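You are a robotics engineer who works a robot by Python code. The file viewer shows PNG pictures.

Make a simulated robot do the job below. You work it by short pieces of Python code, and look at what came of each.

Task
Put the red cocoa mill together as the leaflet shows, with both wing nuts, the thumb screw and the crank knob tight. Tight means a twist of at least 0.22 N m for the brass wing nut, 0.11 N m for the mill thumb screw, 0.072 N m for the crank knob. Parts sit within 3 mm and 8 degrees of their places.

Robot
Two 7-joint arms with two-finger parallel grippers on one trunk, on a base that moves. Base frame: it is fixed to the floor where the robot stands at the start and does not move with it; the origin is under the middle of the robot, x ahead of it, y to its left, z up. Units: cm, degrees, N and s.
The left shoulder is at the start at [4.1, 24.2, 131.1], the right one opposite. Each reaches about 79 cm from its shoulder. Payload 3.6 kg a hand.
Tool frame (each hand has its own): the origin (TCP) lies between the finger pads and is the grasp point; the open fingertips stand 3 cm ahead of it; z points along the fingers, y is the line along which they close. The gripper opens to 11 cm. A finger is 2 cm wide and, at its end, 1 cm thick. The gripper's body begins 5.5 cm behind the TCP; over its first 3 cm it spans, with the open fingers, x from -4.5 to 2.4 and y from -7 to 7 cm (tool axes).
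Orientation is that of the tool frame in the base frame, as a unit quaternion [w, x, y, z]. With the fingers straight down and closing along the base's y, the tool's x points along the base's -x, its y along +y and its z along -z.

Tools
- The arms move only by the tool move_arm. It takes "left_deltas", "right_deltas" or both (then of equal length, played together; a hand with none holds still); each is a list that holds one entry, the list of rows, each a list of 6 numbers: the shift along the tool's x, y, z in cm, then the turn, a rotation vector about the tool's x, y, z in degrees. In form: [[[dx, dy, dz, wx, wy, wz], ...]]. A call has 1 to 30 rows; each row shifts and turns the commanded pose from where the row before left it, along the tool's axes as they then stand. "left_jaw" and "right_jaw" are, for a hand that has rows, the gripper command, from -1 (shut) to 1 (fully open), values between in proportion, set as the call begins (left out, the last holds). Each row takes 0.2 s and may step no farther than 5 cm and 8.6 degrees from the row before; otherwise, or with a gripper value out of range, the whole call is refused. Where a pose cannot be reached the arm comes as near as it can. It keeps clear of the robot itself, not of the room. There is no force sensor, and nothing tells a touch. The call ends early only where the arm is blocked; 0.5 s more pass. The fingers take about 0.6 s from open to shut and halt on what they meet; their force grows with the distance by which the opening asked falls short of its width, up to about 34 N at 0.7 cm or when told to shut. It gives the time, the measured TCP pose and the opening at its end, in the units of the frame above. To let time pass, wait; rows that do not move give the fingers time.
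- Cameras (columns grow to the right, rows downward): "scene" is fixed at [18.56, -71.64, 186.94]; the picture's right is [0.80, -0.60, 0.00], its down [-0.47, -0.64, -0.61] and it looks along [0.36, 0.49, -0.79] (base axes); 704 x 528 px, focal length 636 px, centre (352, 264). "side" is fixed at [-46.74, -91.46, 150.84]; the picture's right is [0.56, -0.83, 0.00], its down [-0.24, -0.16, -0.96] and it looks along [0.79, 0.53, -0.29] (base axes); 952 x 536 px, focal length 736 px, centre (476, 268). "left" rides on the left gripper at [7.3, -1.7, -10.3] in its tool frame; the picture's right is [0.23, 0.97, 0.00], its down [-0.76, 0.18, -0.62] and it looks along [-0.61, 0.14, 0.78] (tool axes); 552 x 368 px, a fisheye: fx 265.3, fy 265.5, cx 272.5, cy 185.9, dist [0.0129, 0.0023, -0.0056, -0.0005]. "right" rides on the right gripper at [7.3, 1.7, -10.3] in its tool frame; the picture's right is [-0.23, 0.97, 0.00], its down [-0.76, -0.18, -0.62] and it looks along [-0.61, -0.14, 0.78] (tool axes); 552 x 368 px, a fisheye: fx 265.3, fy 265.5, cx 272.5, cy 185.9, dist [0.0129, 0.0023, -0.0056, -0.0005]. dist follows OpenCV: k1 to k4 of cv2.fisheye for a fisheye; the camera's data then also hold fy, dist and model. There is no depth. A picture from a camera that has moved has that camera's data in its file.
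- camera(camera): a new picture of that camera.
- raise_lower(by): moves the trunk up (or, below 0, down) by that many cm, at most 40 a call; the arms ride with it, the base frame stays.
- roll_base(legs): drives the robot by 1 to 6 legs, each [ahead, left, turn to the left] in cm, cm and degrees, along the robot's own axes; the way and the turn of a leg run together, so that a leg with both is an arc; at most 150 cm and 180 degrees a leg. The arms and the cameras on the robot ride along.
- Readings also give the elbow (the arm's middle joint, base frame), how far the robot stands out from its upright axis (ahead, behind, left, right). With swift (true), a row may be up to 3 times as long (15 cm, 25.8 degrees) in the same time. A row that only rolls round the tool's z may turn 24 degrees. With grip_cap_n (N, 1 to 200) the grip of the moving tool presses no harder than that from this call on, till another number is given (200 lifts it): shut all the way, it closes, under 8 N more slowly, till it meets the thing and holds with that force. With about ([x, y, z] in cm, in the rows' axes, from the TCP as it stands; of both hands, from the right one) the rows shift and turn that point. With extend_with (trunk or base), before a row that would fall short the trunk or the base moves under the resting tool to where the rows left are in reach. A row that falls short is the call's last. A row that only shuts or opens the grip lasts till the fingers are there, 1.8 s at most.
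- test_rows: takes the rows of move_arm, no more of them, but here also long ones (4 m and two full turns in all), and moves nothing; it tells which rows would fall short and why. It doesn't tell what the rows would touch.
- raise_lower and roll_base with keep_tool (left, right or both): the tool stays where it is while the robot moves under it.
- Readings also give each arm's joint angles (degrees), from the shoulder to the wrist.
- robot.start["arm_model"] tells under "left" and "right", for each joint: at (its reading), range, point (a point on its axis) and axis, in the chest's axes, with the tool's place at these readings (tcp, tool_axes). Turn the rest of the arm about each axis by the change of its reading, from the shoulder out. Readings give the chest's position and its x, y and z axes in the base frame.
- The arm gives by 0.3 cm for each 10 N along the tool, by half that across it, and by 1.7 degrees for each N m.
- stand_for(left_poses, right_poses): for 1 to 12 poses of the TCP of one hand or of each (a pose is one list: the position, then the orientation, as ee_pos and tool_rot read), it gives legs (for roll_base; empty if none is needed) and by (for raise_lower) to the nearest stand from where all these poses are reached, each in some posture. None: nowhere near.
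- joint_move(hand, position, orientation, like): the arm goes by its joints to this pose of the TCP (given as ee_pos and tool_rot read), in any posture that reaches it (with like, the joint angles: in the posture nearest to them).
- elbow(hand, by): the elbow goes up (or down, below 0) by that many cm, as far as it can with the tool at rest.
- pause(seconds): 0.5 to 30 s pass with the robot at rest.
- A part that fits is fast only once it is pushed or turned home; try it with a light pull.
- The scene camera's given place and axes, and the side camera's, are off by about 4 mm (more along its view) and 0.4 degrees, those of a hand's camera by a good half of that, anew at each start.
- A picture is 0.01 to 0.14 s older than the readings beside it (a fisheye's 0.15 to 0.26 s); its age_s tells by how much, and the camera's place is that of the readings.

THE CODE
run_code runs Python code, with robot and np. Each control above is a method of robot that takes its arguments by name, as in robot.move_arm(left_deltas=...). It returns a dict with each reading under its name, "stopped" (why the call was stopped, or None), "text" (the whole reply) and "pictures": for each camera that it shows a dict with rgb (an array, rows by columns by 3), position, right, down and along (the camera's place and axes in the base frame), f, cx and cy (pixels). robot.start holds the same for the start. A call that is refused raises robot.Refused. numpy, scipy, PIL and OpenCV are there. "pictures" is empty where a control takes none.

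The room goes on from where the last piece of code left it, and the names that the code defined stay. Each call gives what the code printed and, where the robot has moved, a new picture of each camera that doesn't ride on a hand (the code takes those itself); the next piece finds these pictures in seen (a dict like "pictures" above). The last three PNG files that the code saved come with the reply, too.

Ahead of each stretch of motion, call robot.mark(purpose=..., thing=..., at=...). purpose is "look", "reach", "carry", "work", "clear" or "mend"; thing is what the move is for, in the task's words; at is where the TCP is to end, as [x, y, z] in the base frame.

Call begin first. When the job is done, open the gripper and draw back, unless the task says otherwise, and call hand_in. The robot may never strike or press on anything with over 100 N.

Request:
begin()

```text
The code runs in /workdir/runs/start0.
clock: 0.0
left_ee_pos: [34.67, -4.24, 132.67]
left_tool_rot: [0.0, -0.001, 1.0, 0.0]
left_gripper_width: 11.0
left_joint angles: [124.6, 5.4, -86.8, 90.5, -97.9, 117.1, -131.7]
left_elbow: [31.0, 24.22, 147.43]
right_ee_pos: [32.78, -34.42, 130.99]
right_tool_rot: [0.001, 0.001, 1.0, -0.001]
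right_gripper_width: 10.99
right_joint angles: [5.2, 136.0, 10.0, 118.4, 163.9, -93.1, 54.7]
right_elbow: [6.14, -45.62, 153.91]
trunk travel left (down, up): [-42.6, 33.7]
robot x, y, heading: [-0.28, 0.15, -0.2]
stands out: [40.6, 27.0, 30.7, 53.2]
chest position: [2.09, -0.02, 131.15]
chest axes: [[0.9983, 0.0, -0.059], [0.0, 1.0, 0.0002], [0.059, -0.0002, 0.9983]]
at 0 s; pictures: scene, side
```

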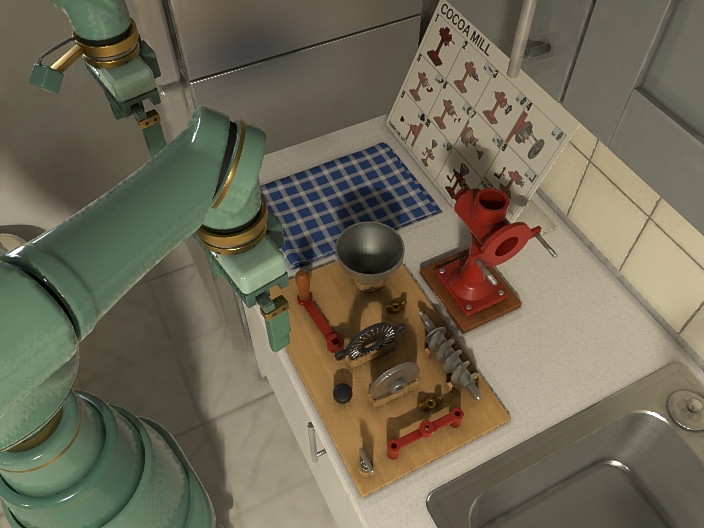

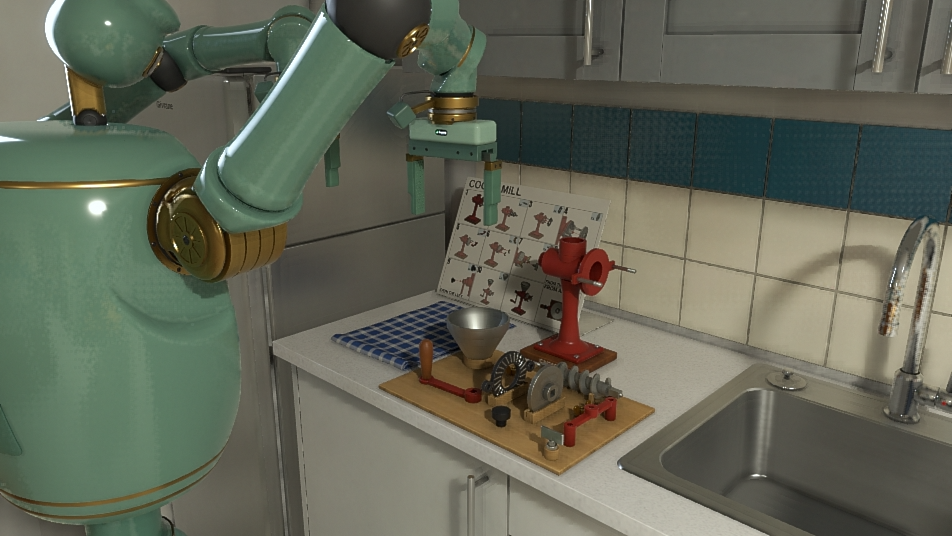

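```python
import numpy as np, cv2, json
from PIL import Image
print(robot.start.keys())
print({k:v for k,v in robot.start.items() if k not in('pictures','text')})
P={}
for c in ['scene','side','left','right']:
    r=robot.camera(camera=c)
    P[c]=r['pictures'][c]
    print(c,{k:v for k,v in P[c].items() if k!='rgb'})
Image.fromarray(P['left']['rgb']).resize((1104,736),Image.LANCZOS).save('l.png')
Image.fromarray(P['right']['rgb']).resize((1104,736),Image.LANCZOS).save('r.png')
Image.fromarray(P['scene']['rgb'][0:240,370:600]).resize((1150,1200),Image.LANCZOS).save('s.png')
```

```text
dict_keys(['stopped', 'text', 'clock', 'left_ee_pos', 'left_tool_rot', 'left_gripper_width', 'left_joint angles', 'left_elbow', 'right_ee_pos', 'right_tool_rot', 'right_gripper_width', 'right_joint angles', 'right_elbow', 'trunk travel left (down, up)', 'robot x, y, heading', 'stands out', 'chest position', 'chest axes', 'pictures', 'arm_model'])
{'stopped': None, 'clock': 0.0, 'left_ee_pos': [34.67, -4.24, 132.67], 'left_tool_rot': [0.0, -0.001, 1.0, 0.0], 'left_gripper_width': 11.0, 'left_joint angles': [124.6, 5.4, -86.8, 90.5, -97.9, 117.1, -131.7], 'left_elbow': [31.0, 24.22, 147.43], 'right_ee_pos': [32.78, -34.42, 130.99], 'right_tool_rot': [0.001, 0.001, 1.0, -0.001], 'right_gripper_width': 10.99, 'right_joint angles': [5.2, 136.0, 10.0, 118.4, 163.9, -93.1, 54.7], 'right_elbow': [6.14, -45.62, 153.91], 'trunk travel left (down, up)': [-42.6, 33.7], 'robot x, y, heading': [-0.28, 0.15, -0.2], 'stands out': [40.6, 27.0, 30.7, 53.2], 'chest position': [2.09, -0.02, 131.15], 'chest axes': [[0.9983, 0.0, -0.059], [0.0, 1.0, 0.0002], [0.059, -0.0002, 0.9983]], 'arm_model': {'left': {'at': [124.64, 5.43, -86.85, 90.49, -97.92, 117.06, -131.74], 'range': [[-66.0, 170.0], [-23.0, 147.0],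 [-147.0, 147.0], [2.0, 144.0], [-164.0, 164.0], [-164.0, 164.0], [-172.0, 172.0]], 'point': [[1.95, 17.39, 0.02], [1.95, 24.19, 0.02], [9.62, 25.08, 5.32], [27.64, 24.25, 17.97], [30.39, 15.33, 20.49], [31.16, -4.15, 22.34], [31.48, -4.15, 16.85]], 'axis': [[0.0, -1.0, 0.0002], [-0.5687, 0.0001, 0.8226], [-0.8189, -0.0947, -0.5661], [0.5721, -0.0549, -0.8184], [-0.0394, 0.9948, -0.0942], [0.6147, 0.578, 0.5367], [-0.0587, 0.0008, 0.9983]], 'slides': [False, False, False, False, False, False, False], 'tcp': [32.28, -4.16, 3.37], 'tool_axes': [[-0.9983, -0.0016, -0.0587], [-0.0016, 1.0, -0.0009], [0.0587, -0.0008, -0.9983]]}, 'right': {'at': [5.2, 135.99, 10.02, 118.39, 163.86, -93.14, 54.68], 'range': [[-66.0, 170.0], [-23.0, 147.0], [-147.0, 147.0], [2.0, 144.0], [-164.0, 164.0], [-164.0, 164.0], [-172.0, 172.0]], 'point': [[1.95, -17.35, 0.03], [1.95, -24.15, 0.03], [1.34, -30.65, 6.73], [2.74, -45.46, 22.99], [12.06, -43.01, 23.68], [29.38, -34.38, 20.63], [29.71, -34.39, 15.14]], 'axis': [[0.0, -1.0, 0.0002], [-0.9959, 0.0, -0.0909], [-0.0654, -0.6946, 0.7164], [-0.2355, 0.7084, 0.6654], [0.8842, 0.4404, -0.1559], [0.7352, -0.5017, -0.4558], [0.0609, -0.001, -0.9981]], 'slides': [False, False, False, False, False, False, False], 'tcp': [30.54, -34.4, 1.66], 'tool_axes': [[-0.9981, 0.0009, -0.0609], [0.001, 1.0, -0.0009], [0.0609, -0.001, -0.9981]]}}}
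scene {'position': array([ 18.56, -71.64, 186.94]), 'right': array([ 0.803, -0.596,  0.   ]), 'down': array([-0.4732, -0.6375, -0.608 ]), 'along': array([ 0.3624,  0.4882, -0.7939]), 'f': 636.4, 'cx': 352.0, 'cy': 264.0, 'age_s': 0.113}
side {'position': array([-46.74, -91.46, 150.84]), 'right': array([ 0.5573, -0.8303,  0.    ]), 'down': array([-0.2424, -0.1627, -0.9564]), 'along': array([ 0.7941,  0.533 , -0.2919]), 'f': 736.3, 'cx': 476.0, 'cy': 268.0, 'age_s': 0.066}
left {'position': array([ 27.4 ,  -5.96, 142.92]), 'right': array([-2.286e-01,  9.735e-01, -2.000e-04]), 'down': array([0.7627, 0.1793, 0.6214]), 'along': array([ 0.605 ,  0.1419, -0.7835]), 'f': 265.3, 'cx': 272.5, 'cy': 185.9, 'fy': 265.5, 'dist': array([ 0.0129,  0.0023, -0.0056, -0.0005]), 'model': 'fisheye', 'age_s': 0.246}
right {'position': array([ 25.44, -32.75, 141.32]), 'right': array([2.284e-01, 9.735e-01, 9.000e-04]), 'down': array([ 0.7595, -0.1787,  0.6256]), 'along': array([ 0.6092, -0.1422, -0.7801]), 'f': 265.3, 'cx': 272.5, 'cy': 185.9, 'fy': 265.5, 'dist': array([ 0.0129,  0.0023, -0.0056, -0.0005]), 'model': 'fisheye', 'age_s': 0.216}
at 0 s; pictures: l.png, r.png, s.png
```

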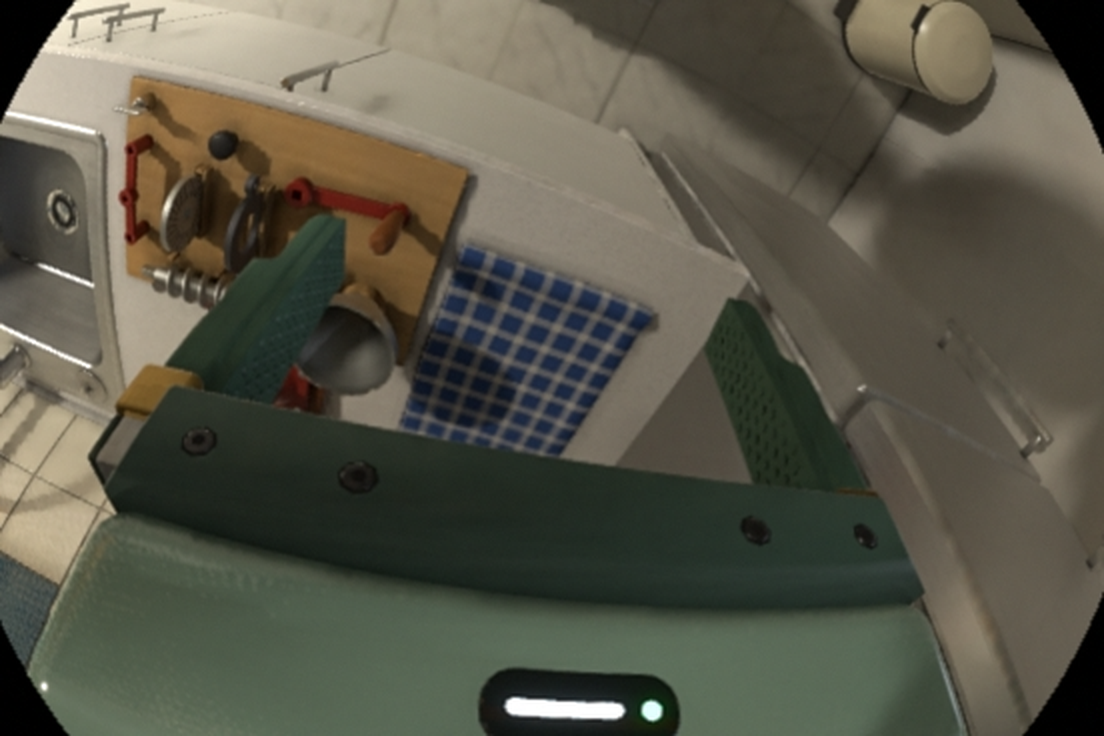

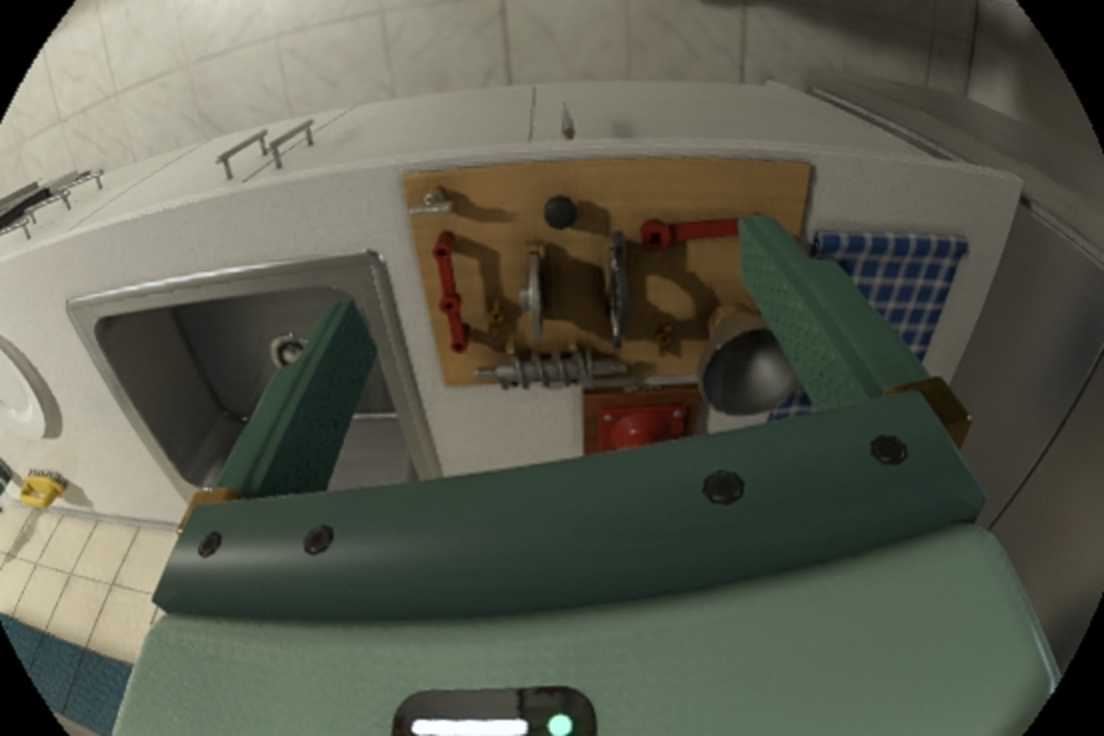

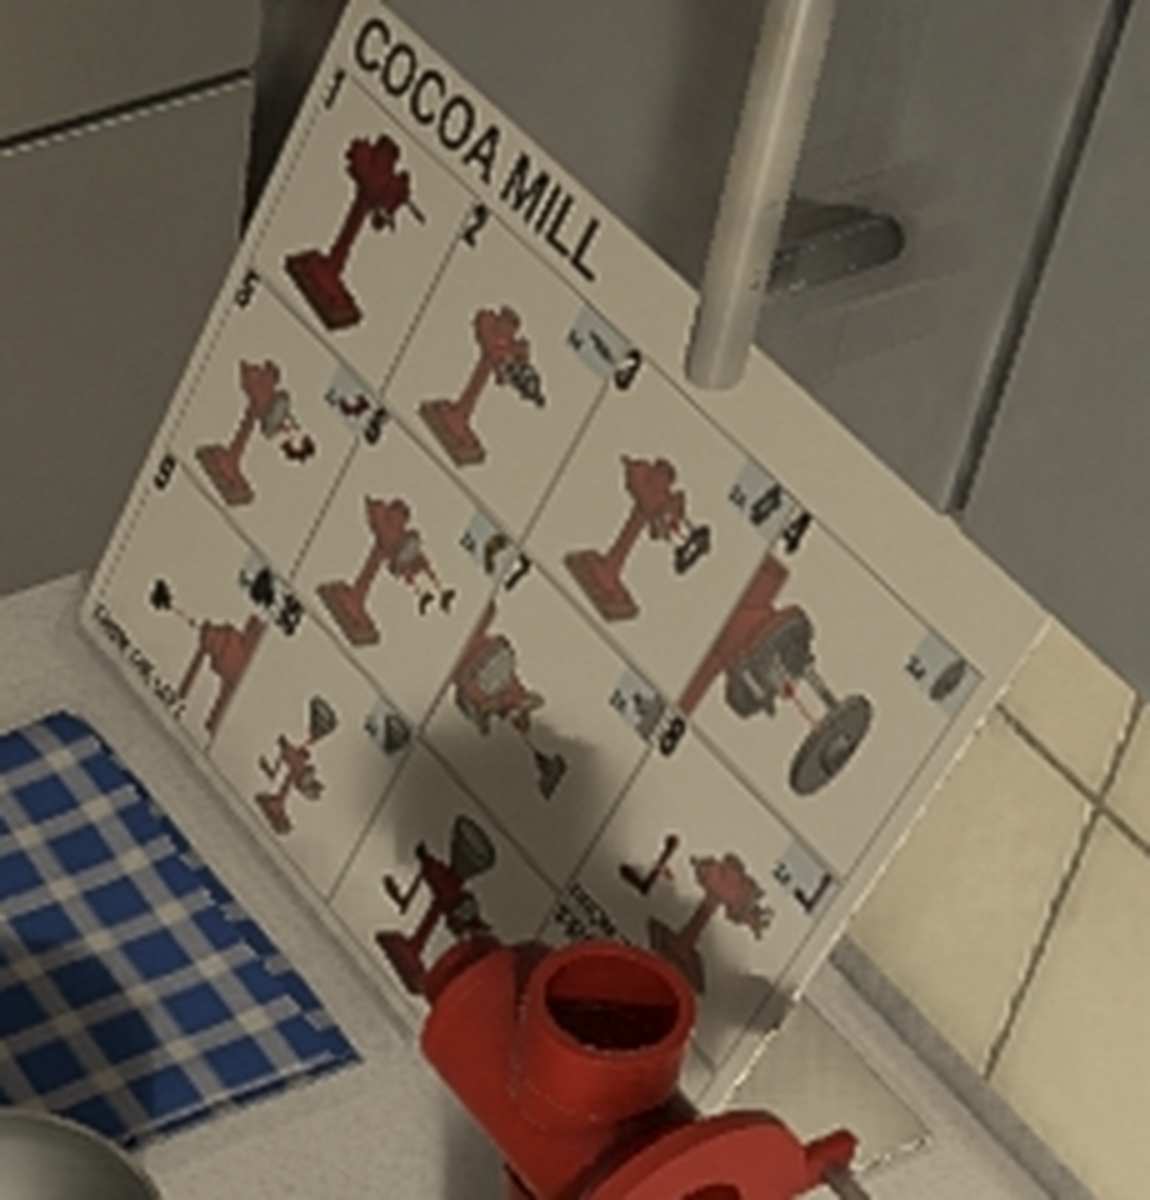

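```python
def avg(c,n=8):
    acc=None
    for i in range(n):
        p=robot.camera(camera=c)['pictures'][c]
        a=p['rgb'].astype(np.float32)
        acc=a if acc is None else acc+a
    q=dict(p); q['rgb']=np.clip(acc/n+0.5,0,255).astype(np.uint8); q['f32']=acc/n
    return q
S0=avg('scene',10); D0=avg('side',10); R0=avg('right',6); L0=avg('left',6)
def crop(p,x0,y0,x1,y1,k,name,gain=1.0,grid=0):
    a=p['f32'] if 'f32' in p else p['rgb'].astype(np.float32)
    a=a[y0:y1,x0:x1]
    b=cv2.resize(a,None,fx=k,fy=k,interpolation=cv2.INTER_CUBIC)
    b=np.clip(255*(np.clip(b,0,255)/255)**(1/gain),0,255).astype(np.uint8).copy()
    if grid:
        for x in range((x0//grid+1)*grid,x1,grid):
            X=int((x-x0+0.5)*k); cv2.line(b,(X,0),(X,8),(0,255,255),1); cv2.putText(b,str(x),(X-12,20),0,0.4,(0,255,255),1)
            for y in range((y0//grid+1)*grid,y1,grid):
                Y=int((y-y0+0.5)*k); cv2.drawMarker(b,(X,Y),(0,255,255),cv2.MARKER_CROSS,5,1)
        for y in range((y0//grid+1)*grid,y1,grid):
            Y=int((y-y0+0.5)*k); cv2.line(b,(0,Y),(8,Y),(0,255,255),1); cv2.putText(b,str(y),(10,Y+4),0,0.4,(0,255,255),1)
    Image.fromarray(b).save(name)
    return b
src=np.float32([[441,-3],[579,123],[512,222],[385,120]])
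dst=np.float32([[0,0],[1300,0],[1300,1050],[0,1050]])+20
H=cv2.getPerspectiveTransform(src,dst)
w=cv2.warpPerspective(S0['f32'],H,(1340,1090),flags=cv2.INTER_CUBIC)
Image.fromarray(np.clip(w*1.4,0,255).astype(np.uint8)).save('a.png')
crop(D0,430,170,650,380,6,'b.png',1.2)
crop(S0,270,170,570,510,4,'c.png',1.2)
```

```text
at 0 s; pictures: a.png, b.png, c.png
```

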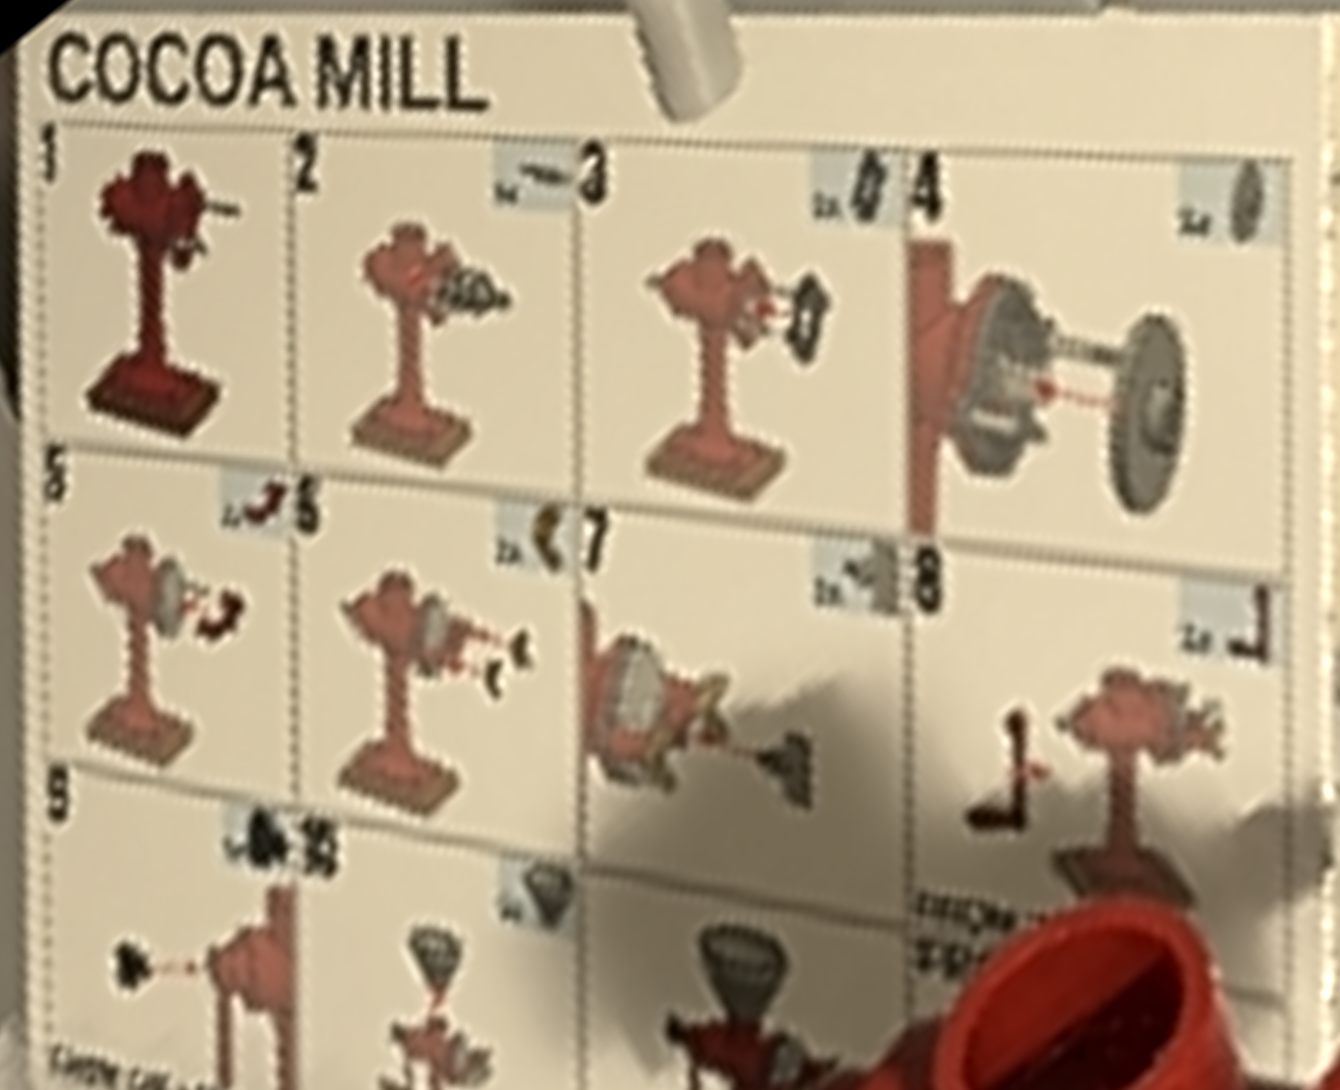

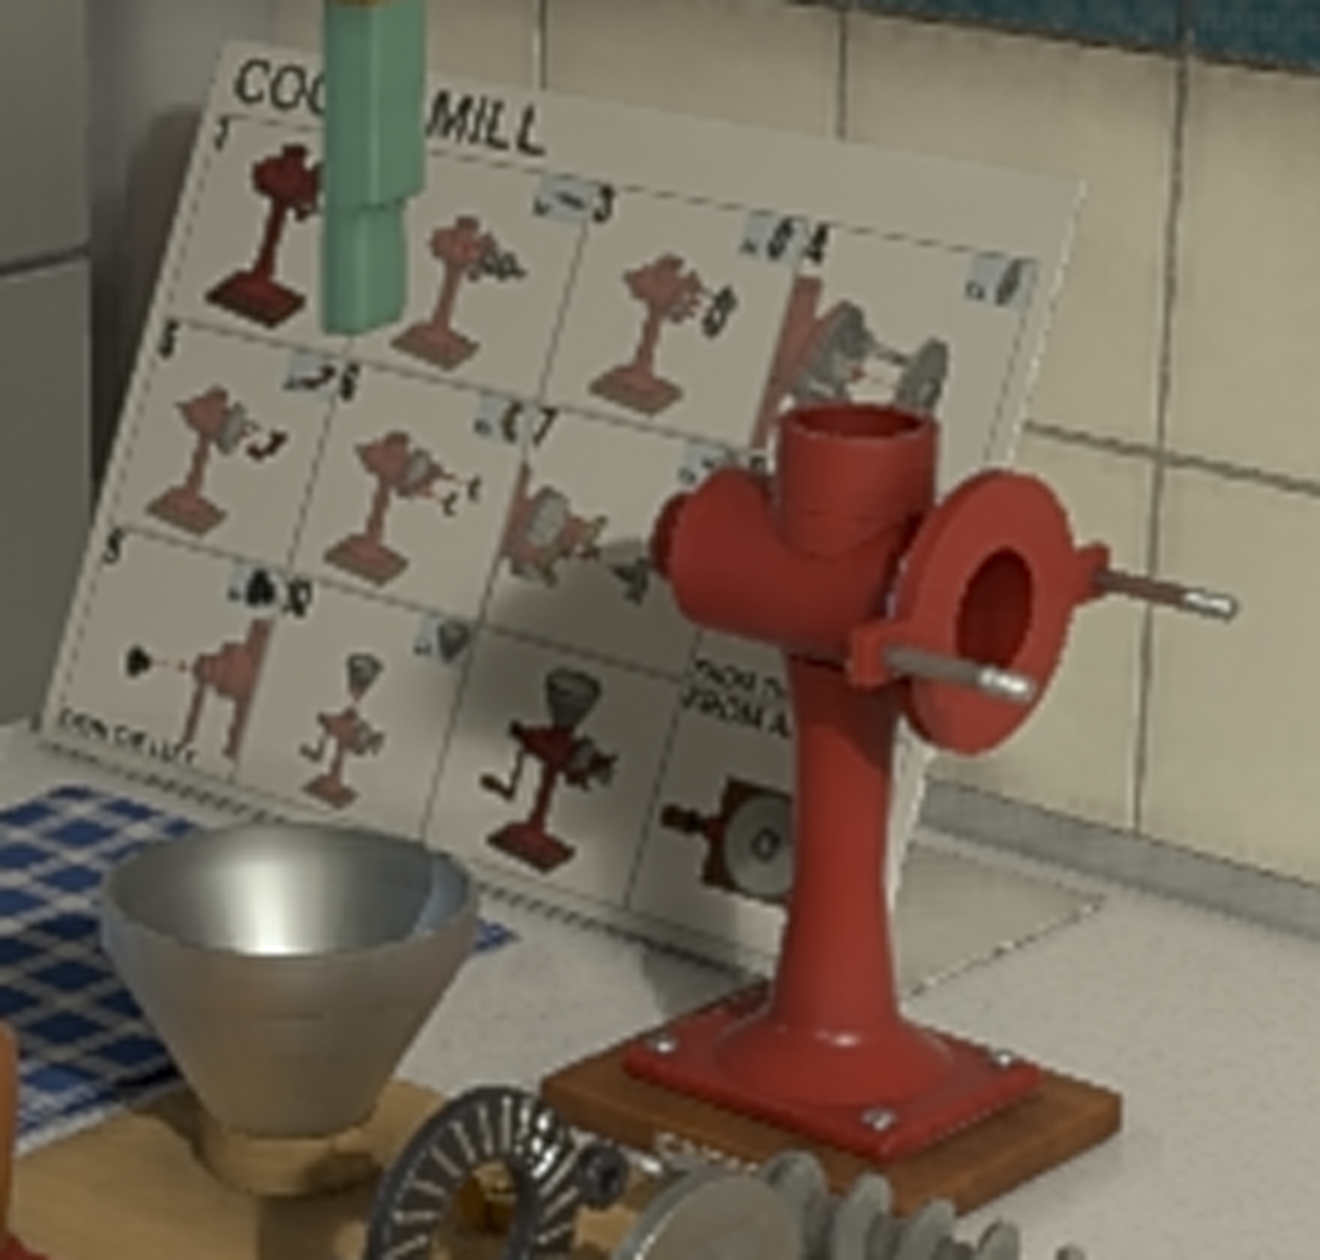

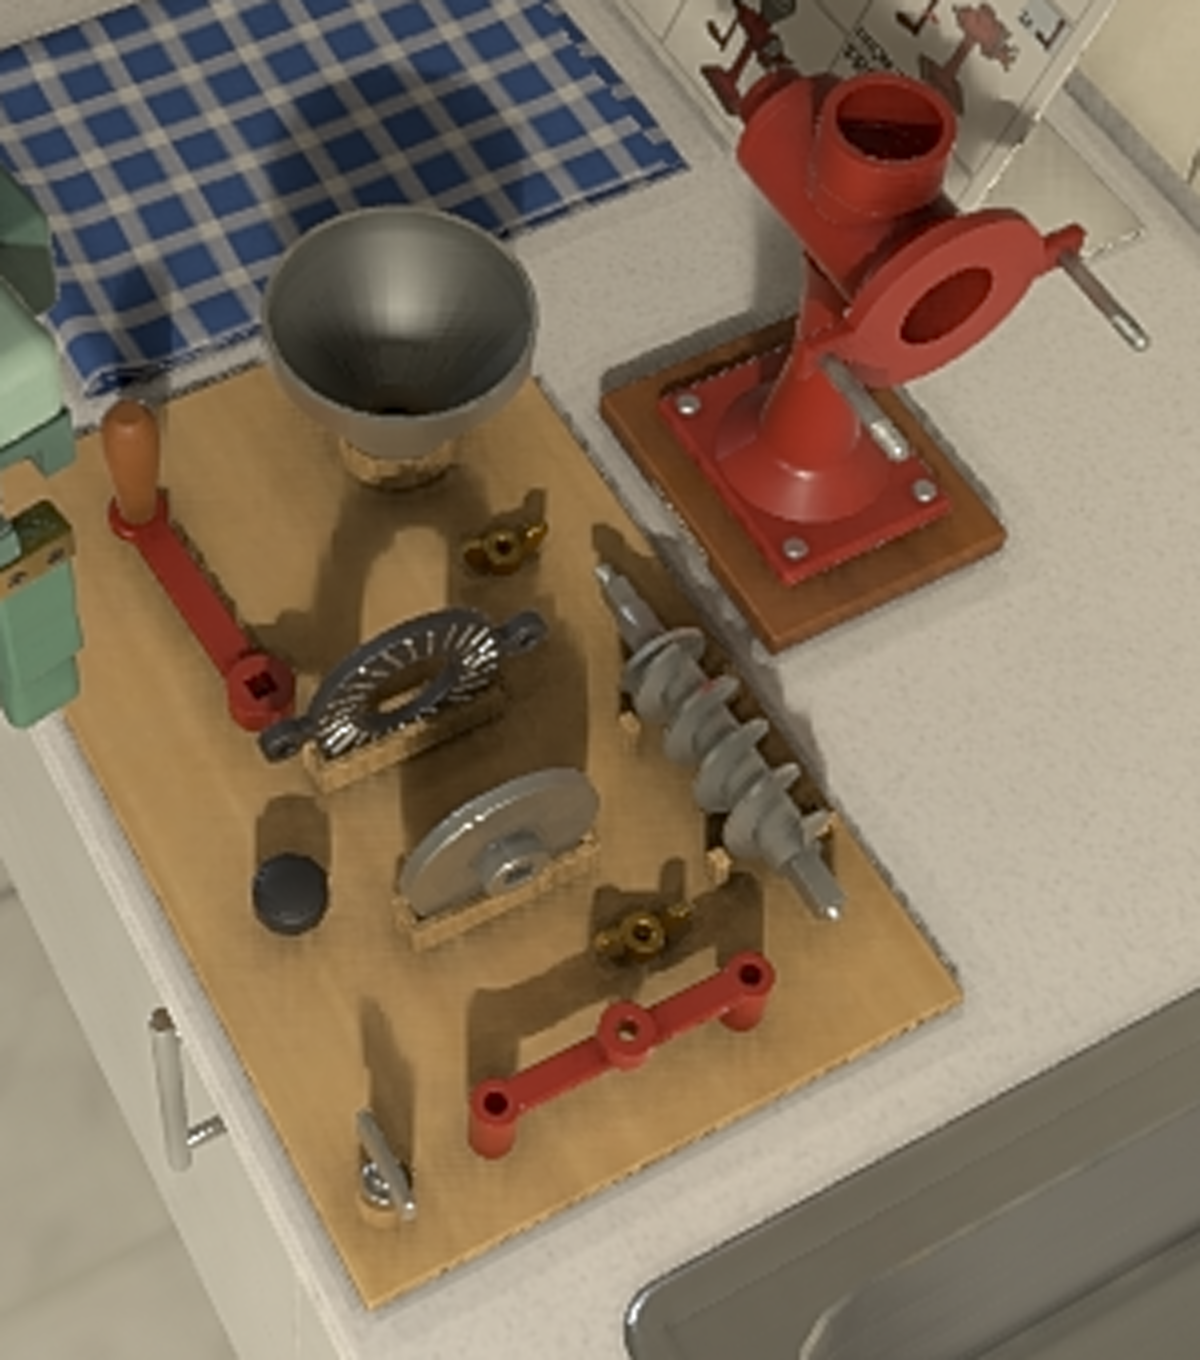

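```python
crop(D0,400,295,540,425,9,'a.png',1.2,10)
crop(D0,520,345,660,475,9,'b.png',1.2,10)
crop(D0,520,225,650,380,9,'c.png',1.2,10)
```

```text
at 0 s; pictures: a.png, b.png, c.png
```

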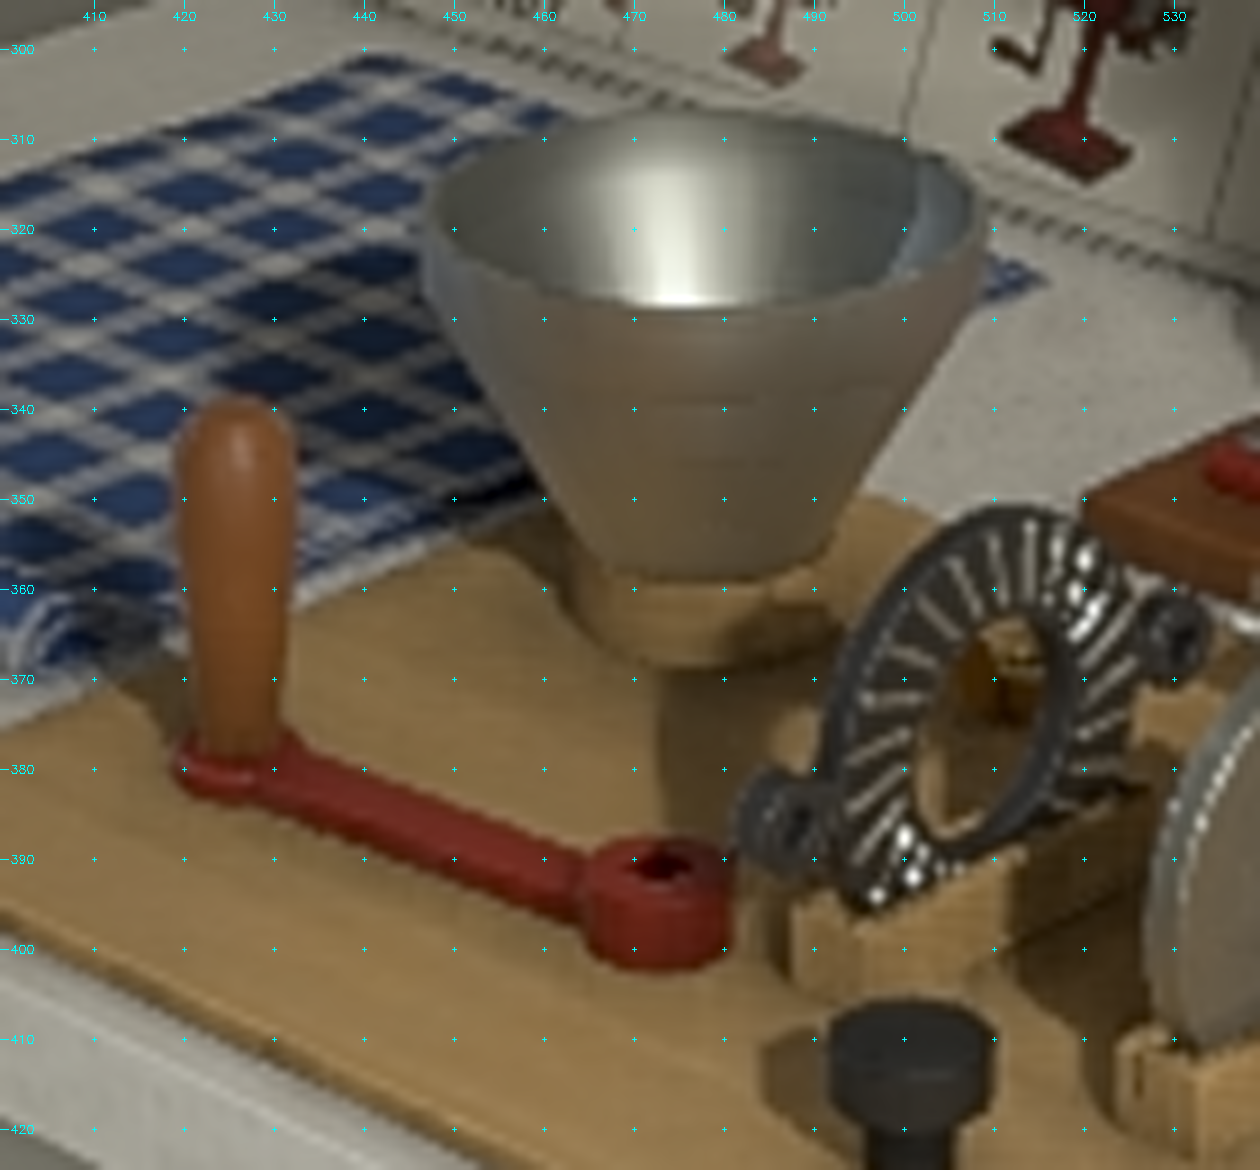

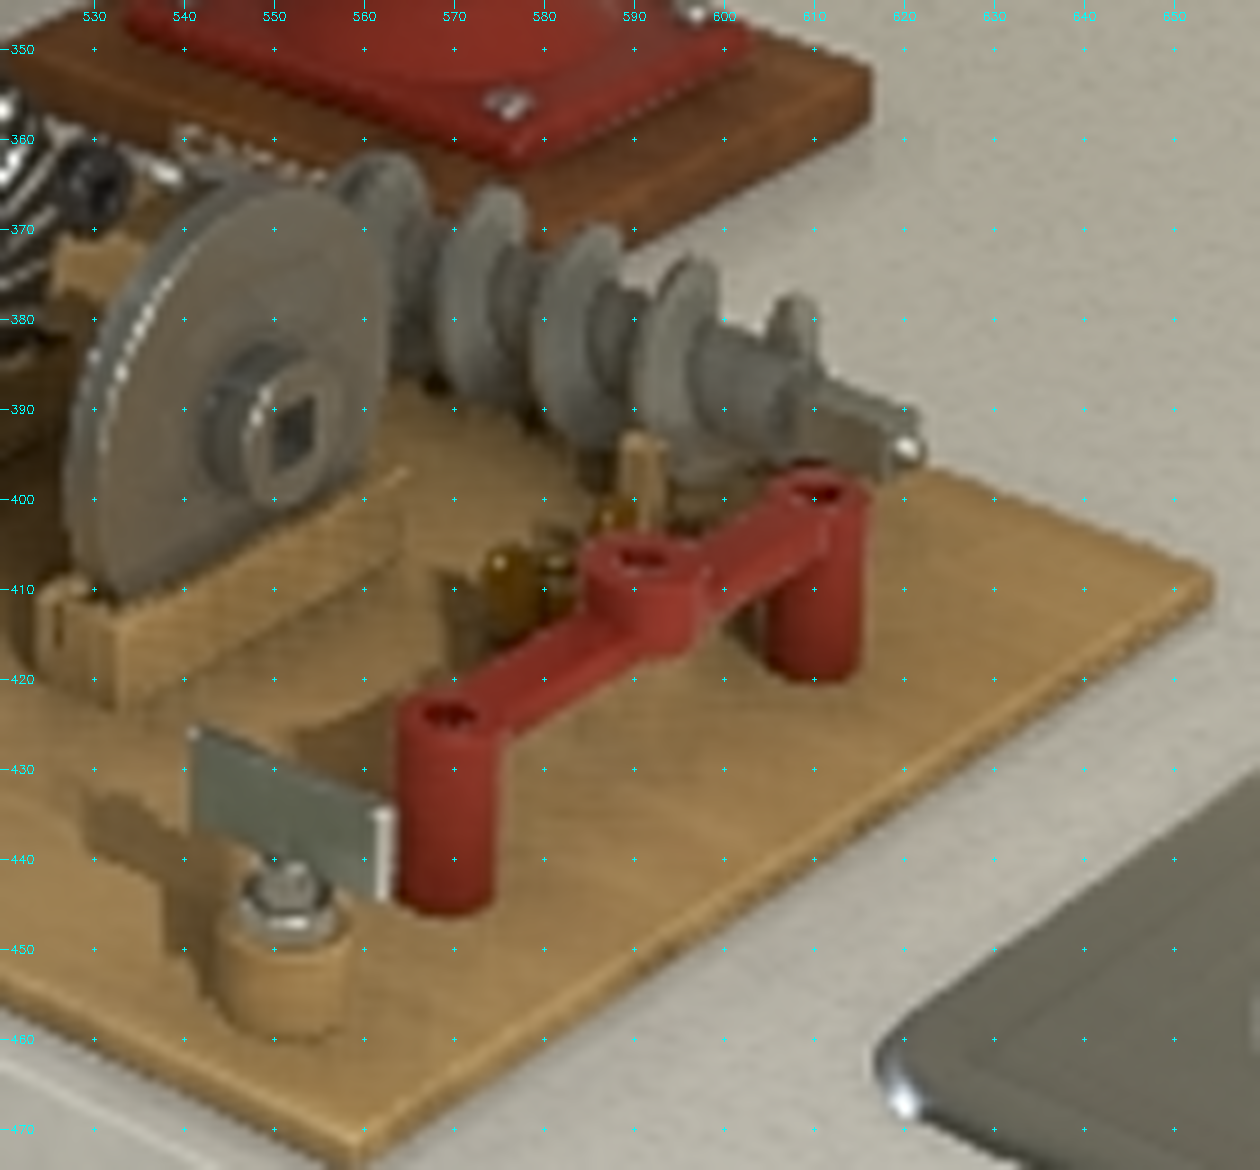

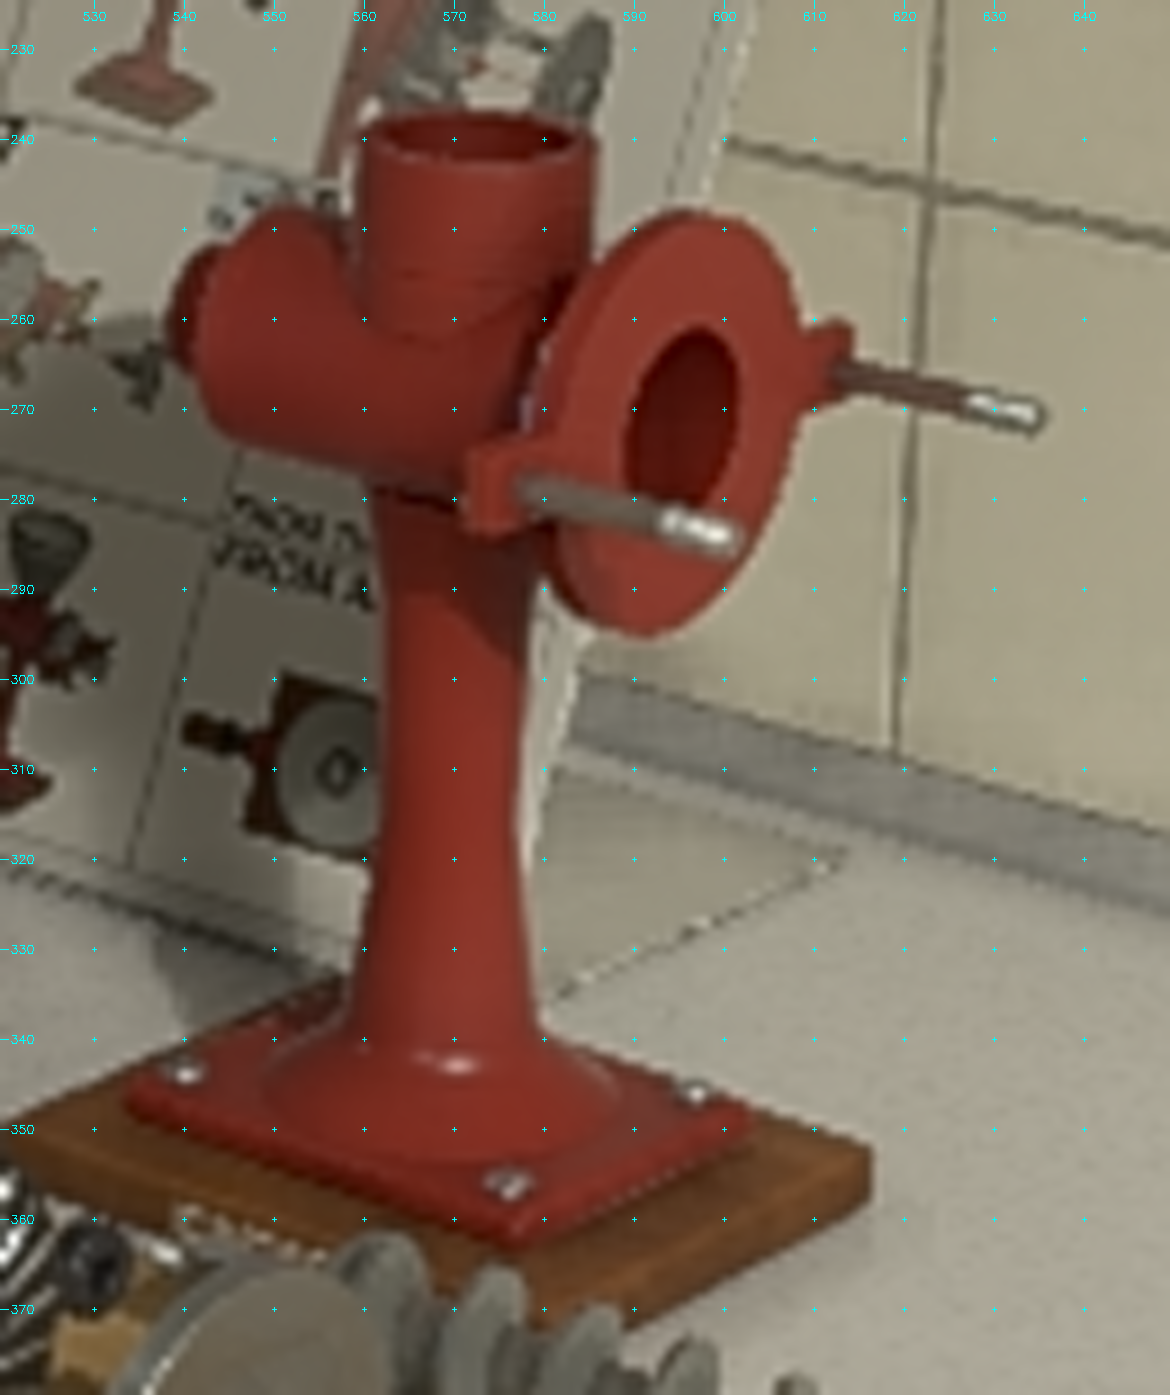

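```python
crop(S0,415,180,565,340,9,'a.png',1.2,10)
crop(S0,285,215,425,385,8,'b.png',1.2,10)
crop(S0,325,300,495,490,7,'c.png',1.2,10)
```

```text
at 0 s; pictures: a.png, b.png, c.png
```

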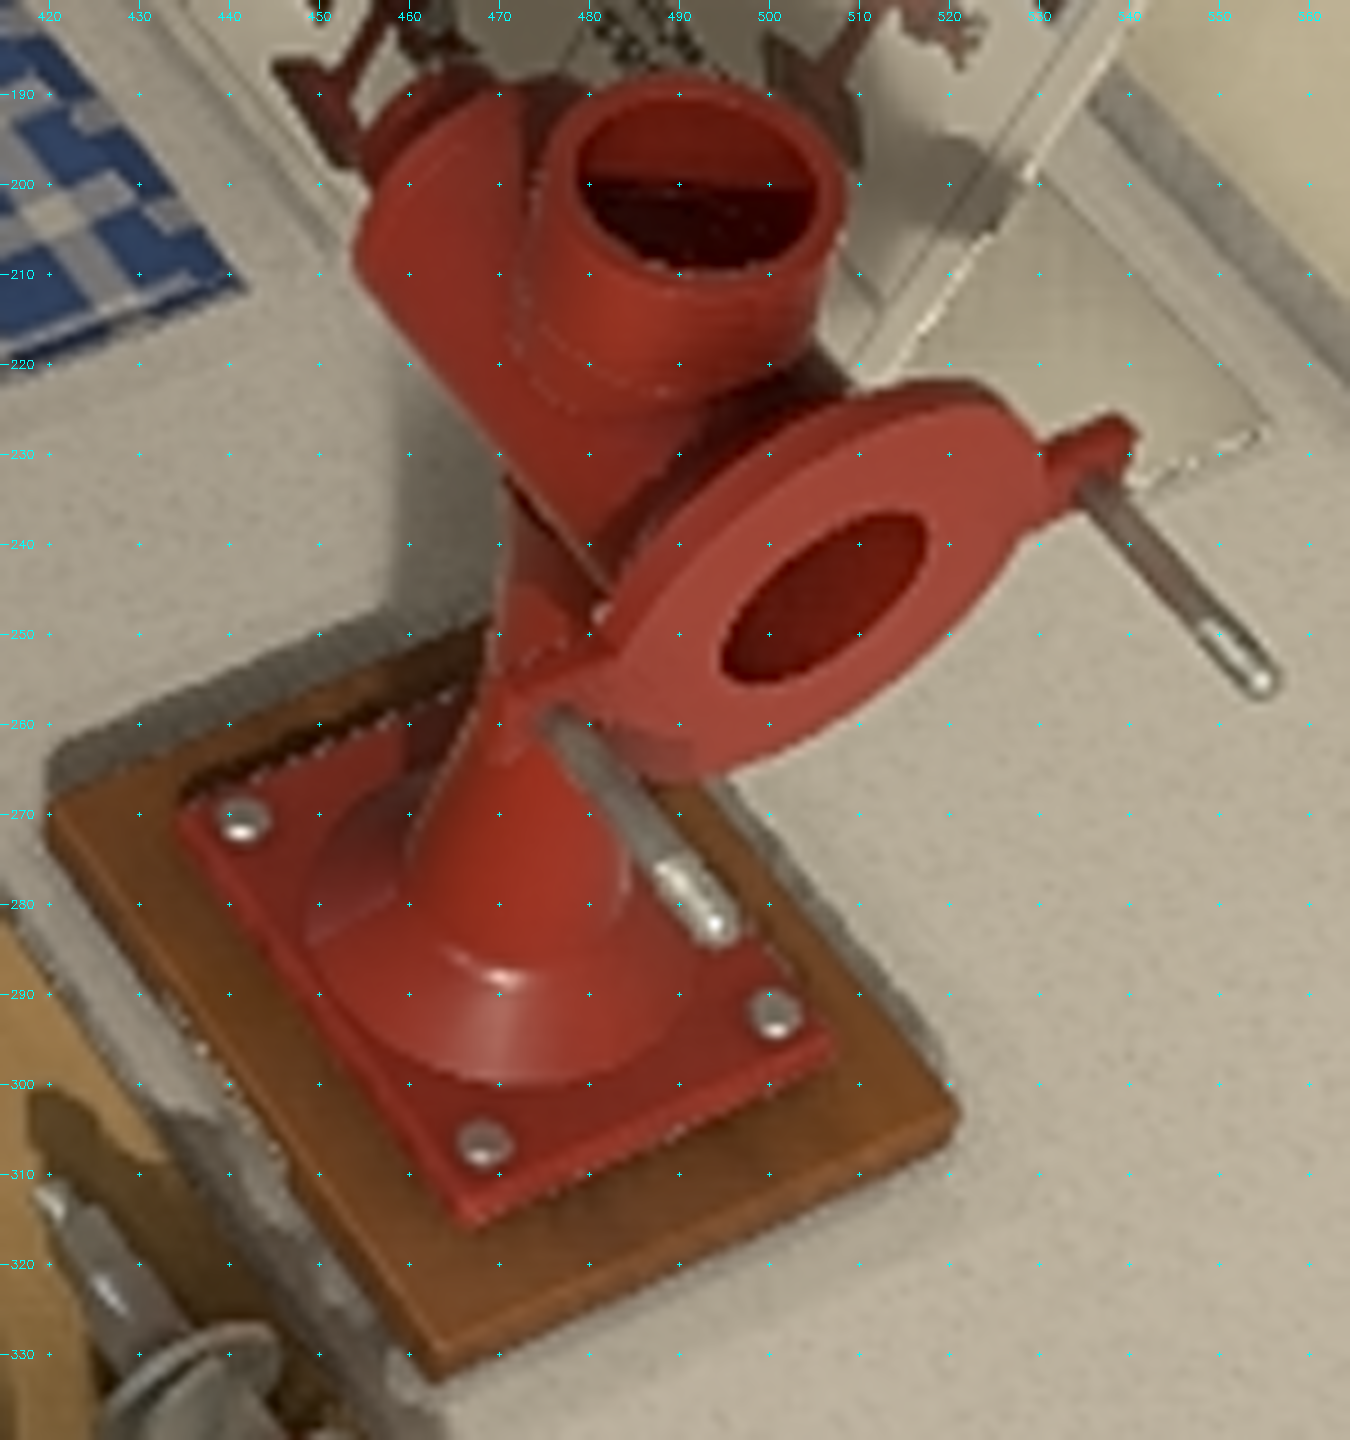

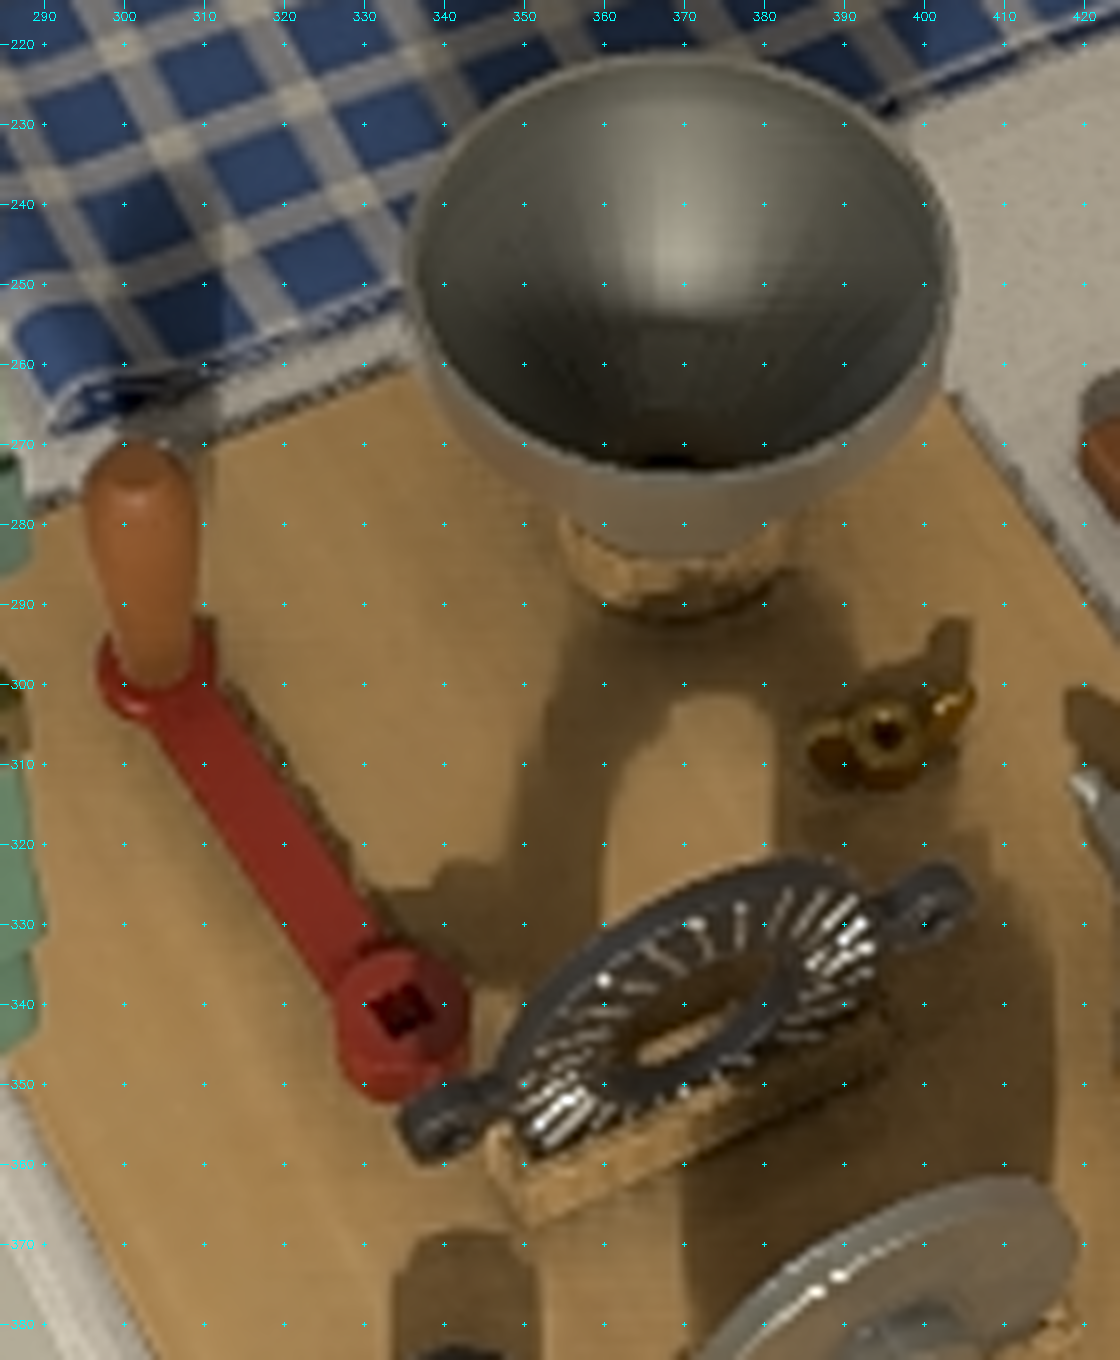

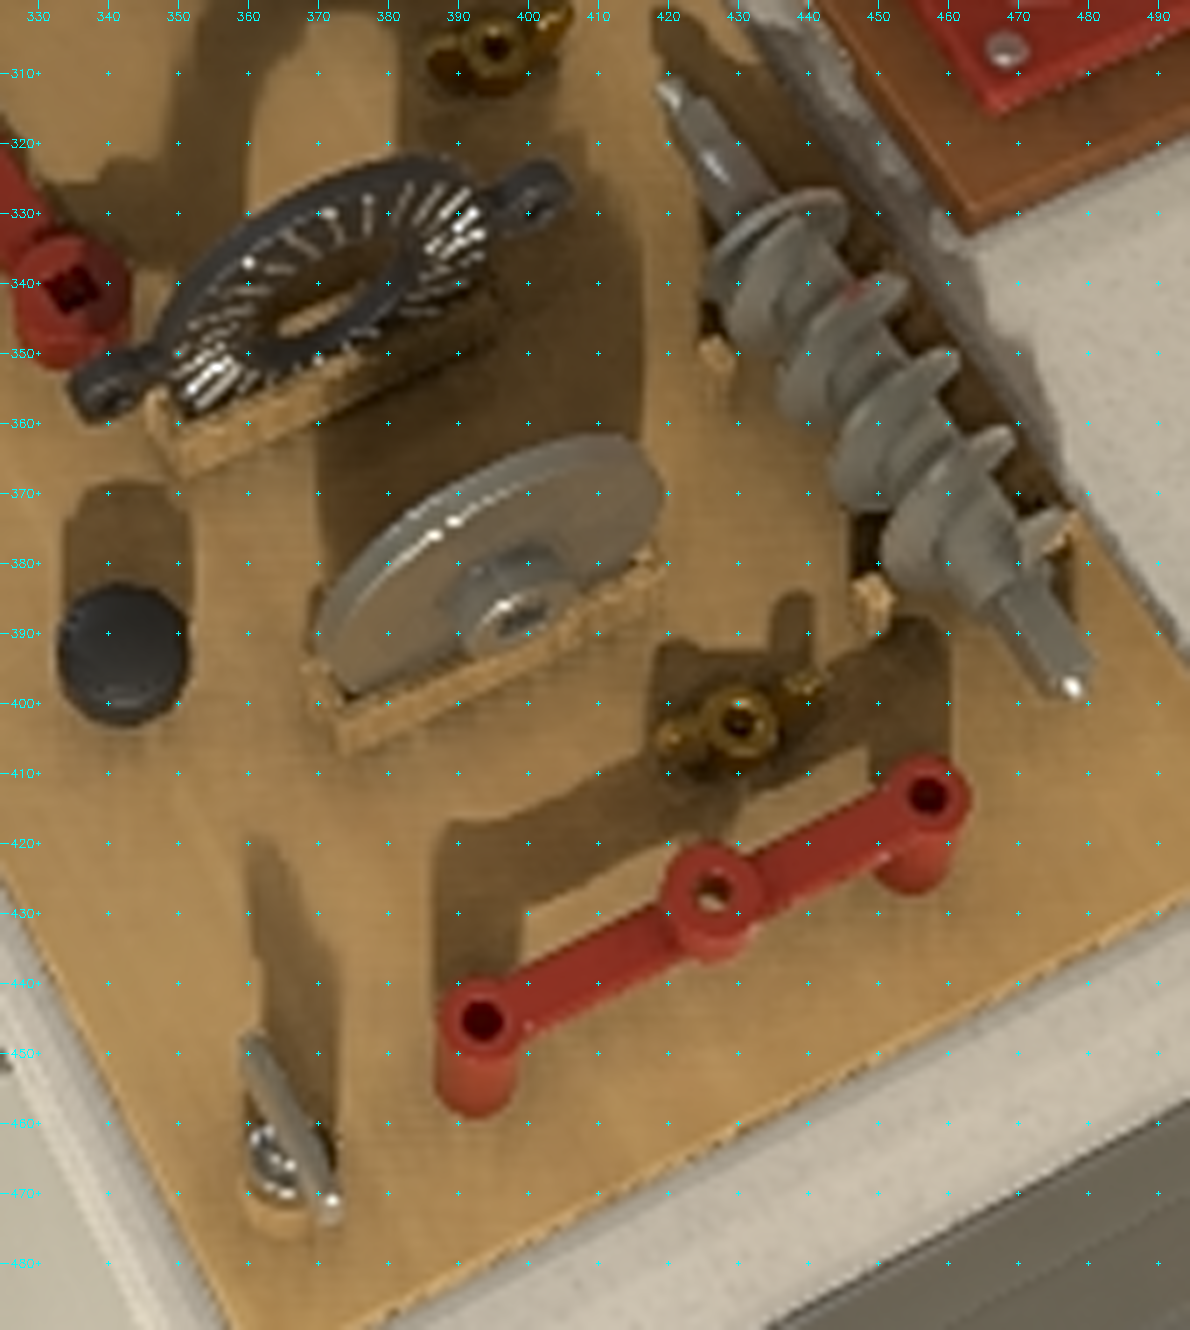

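```python
crop(R0,195,70,315,205,10,'a.png',1.3,10)
crop(R0,285,70,415,235,9,'b.png',1.3,10)
crop(L0,50,25,245,210,7,'c.png',1.3,10)
```

```text
at 0 s; pictures: a.png, b.png, c.png
```

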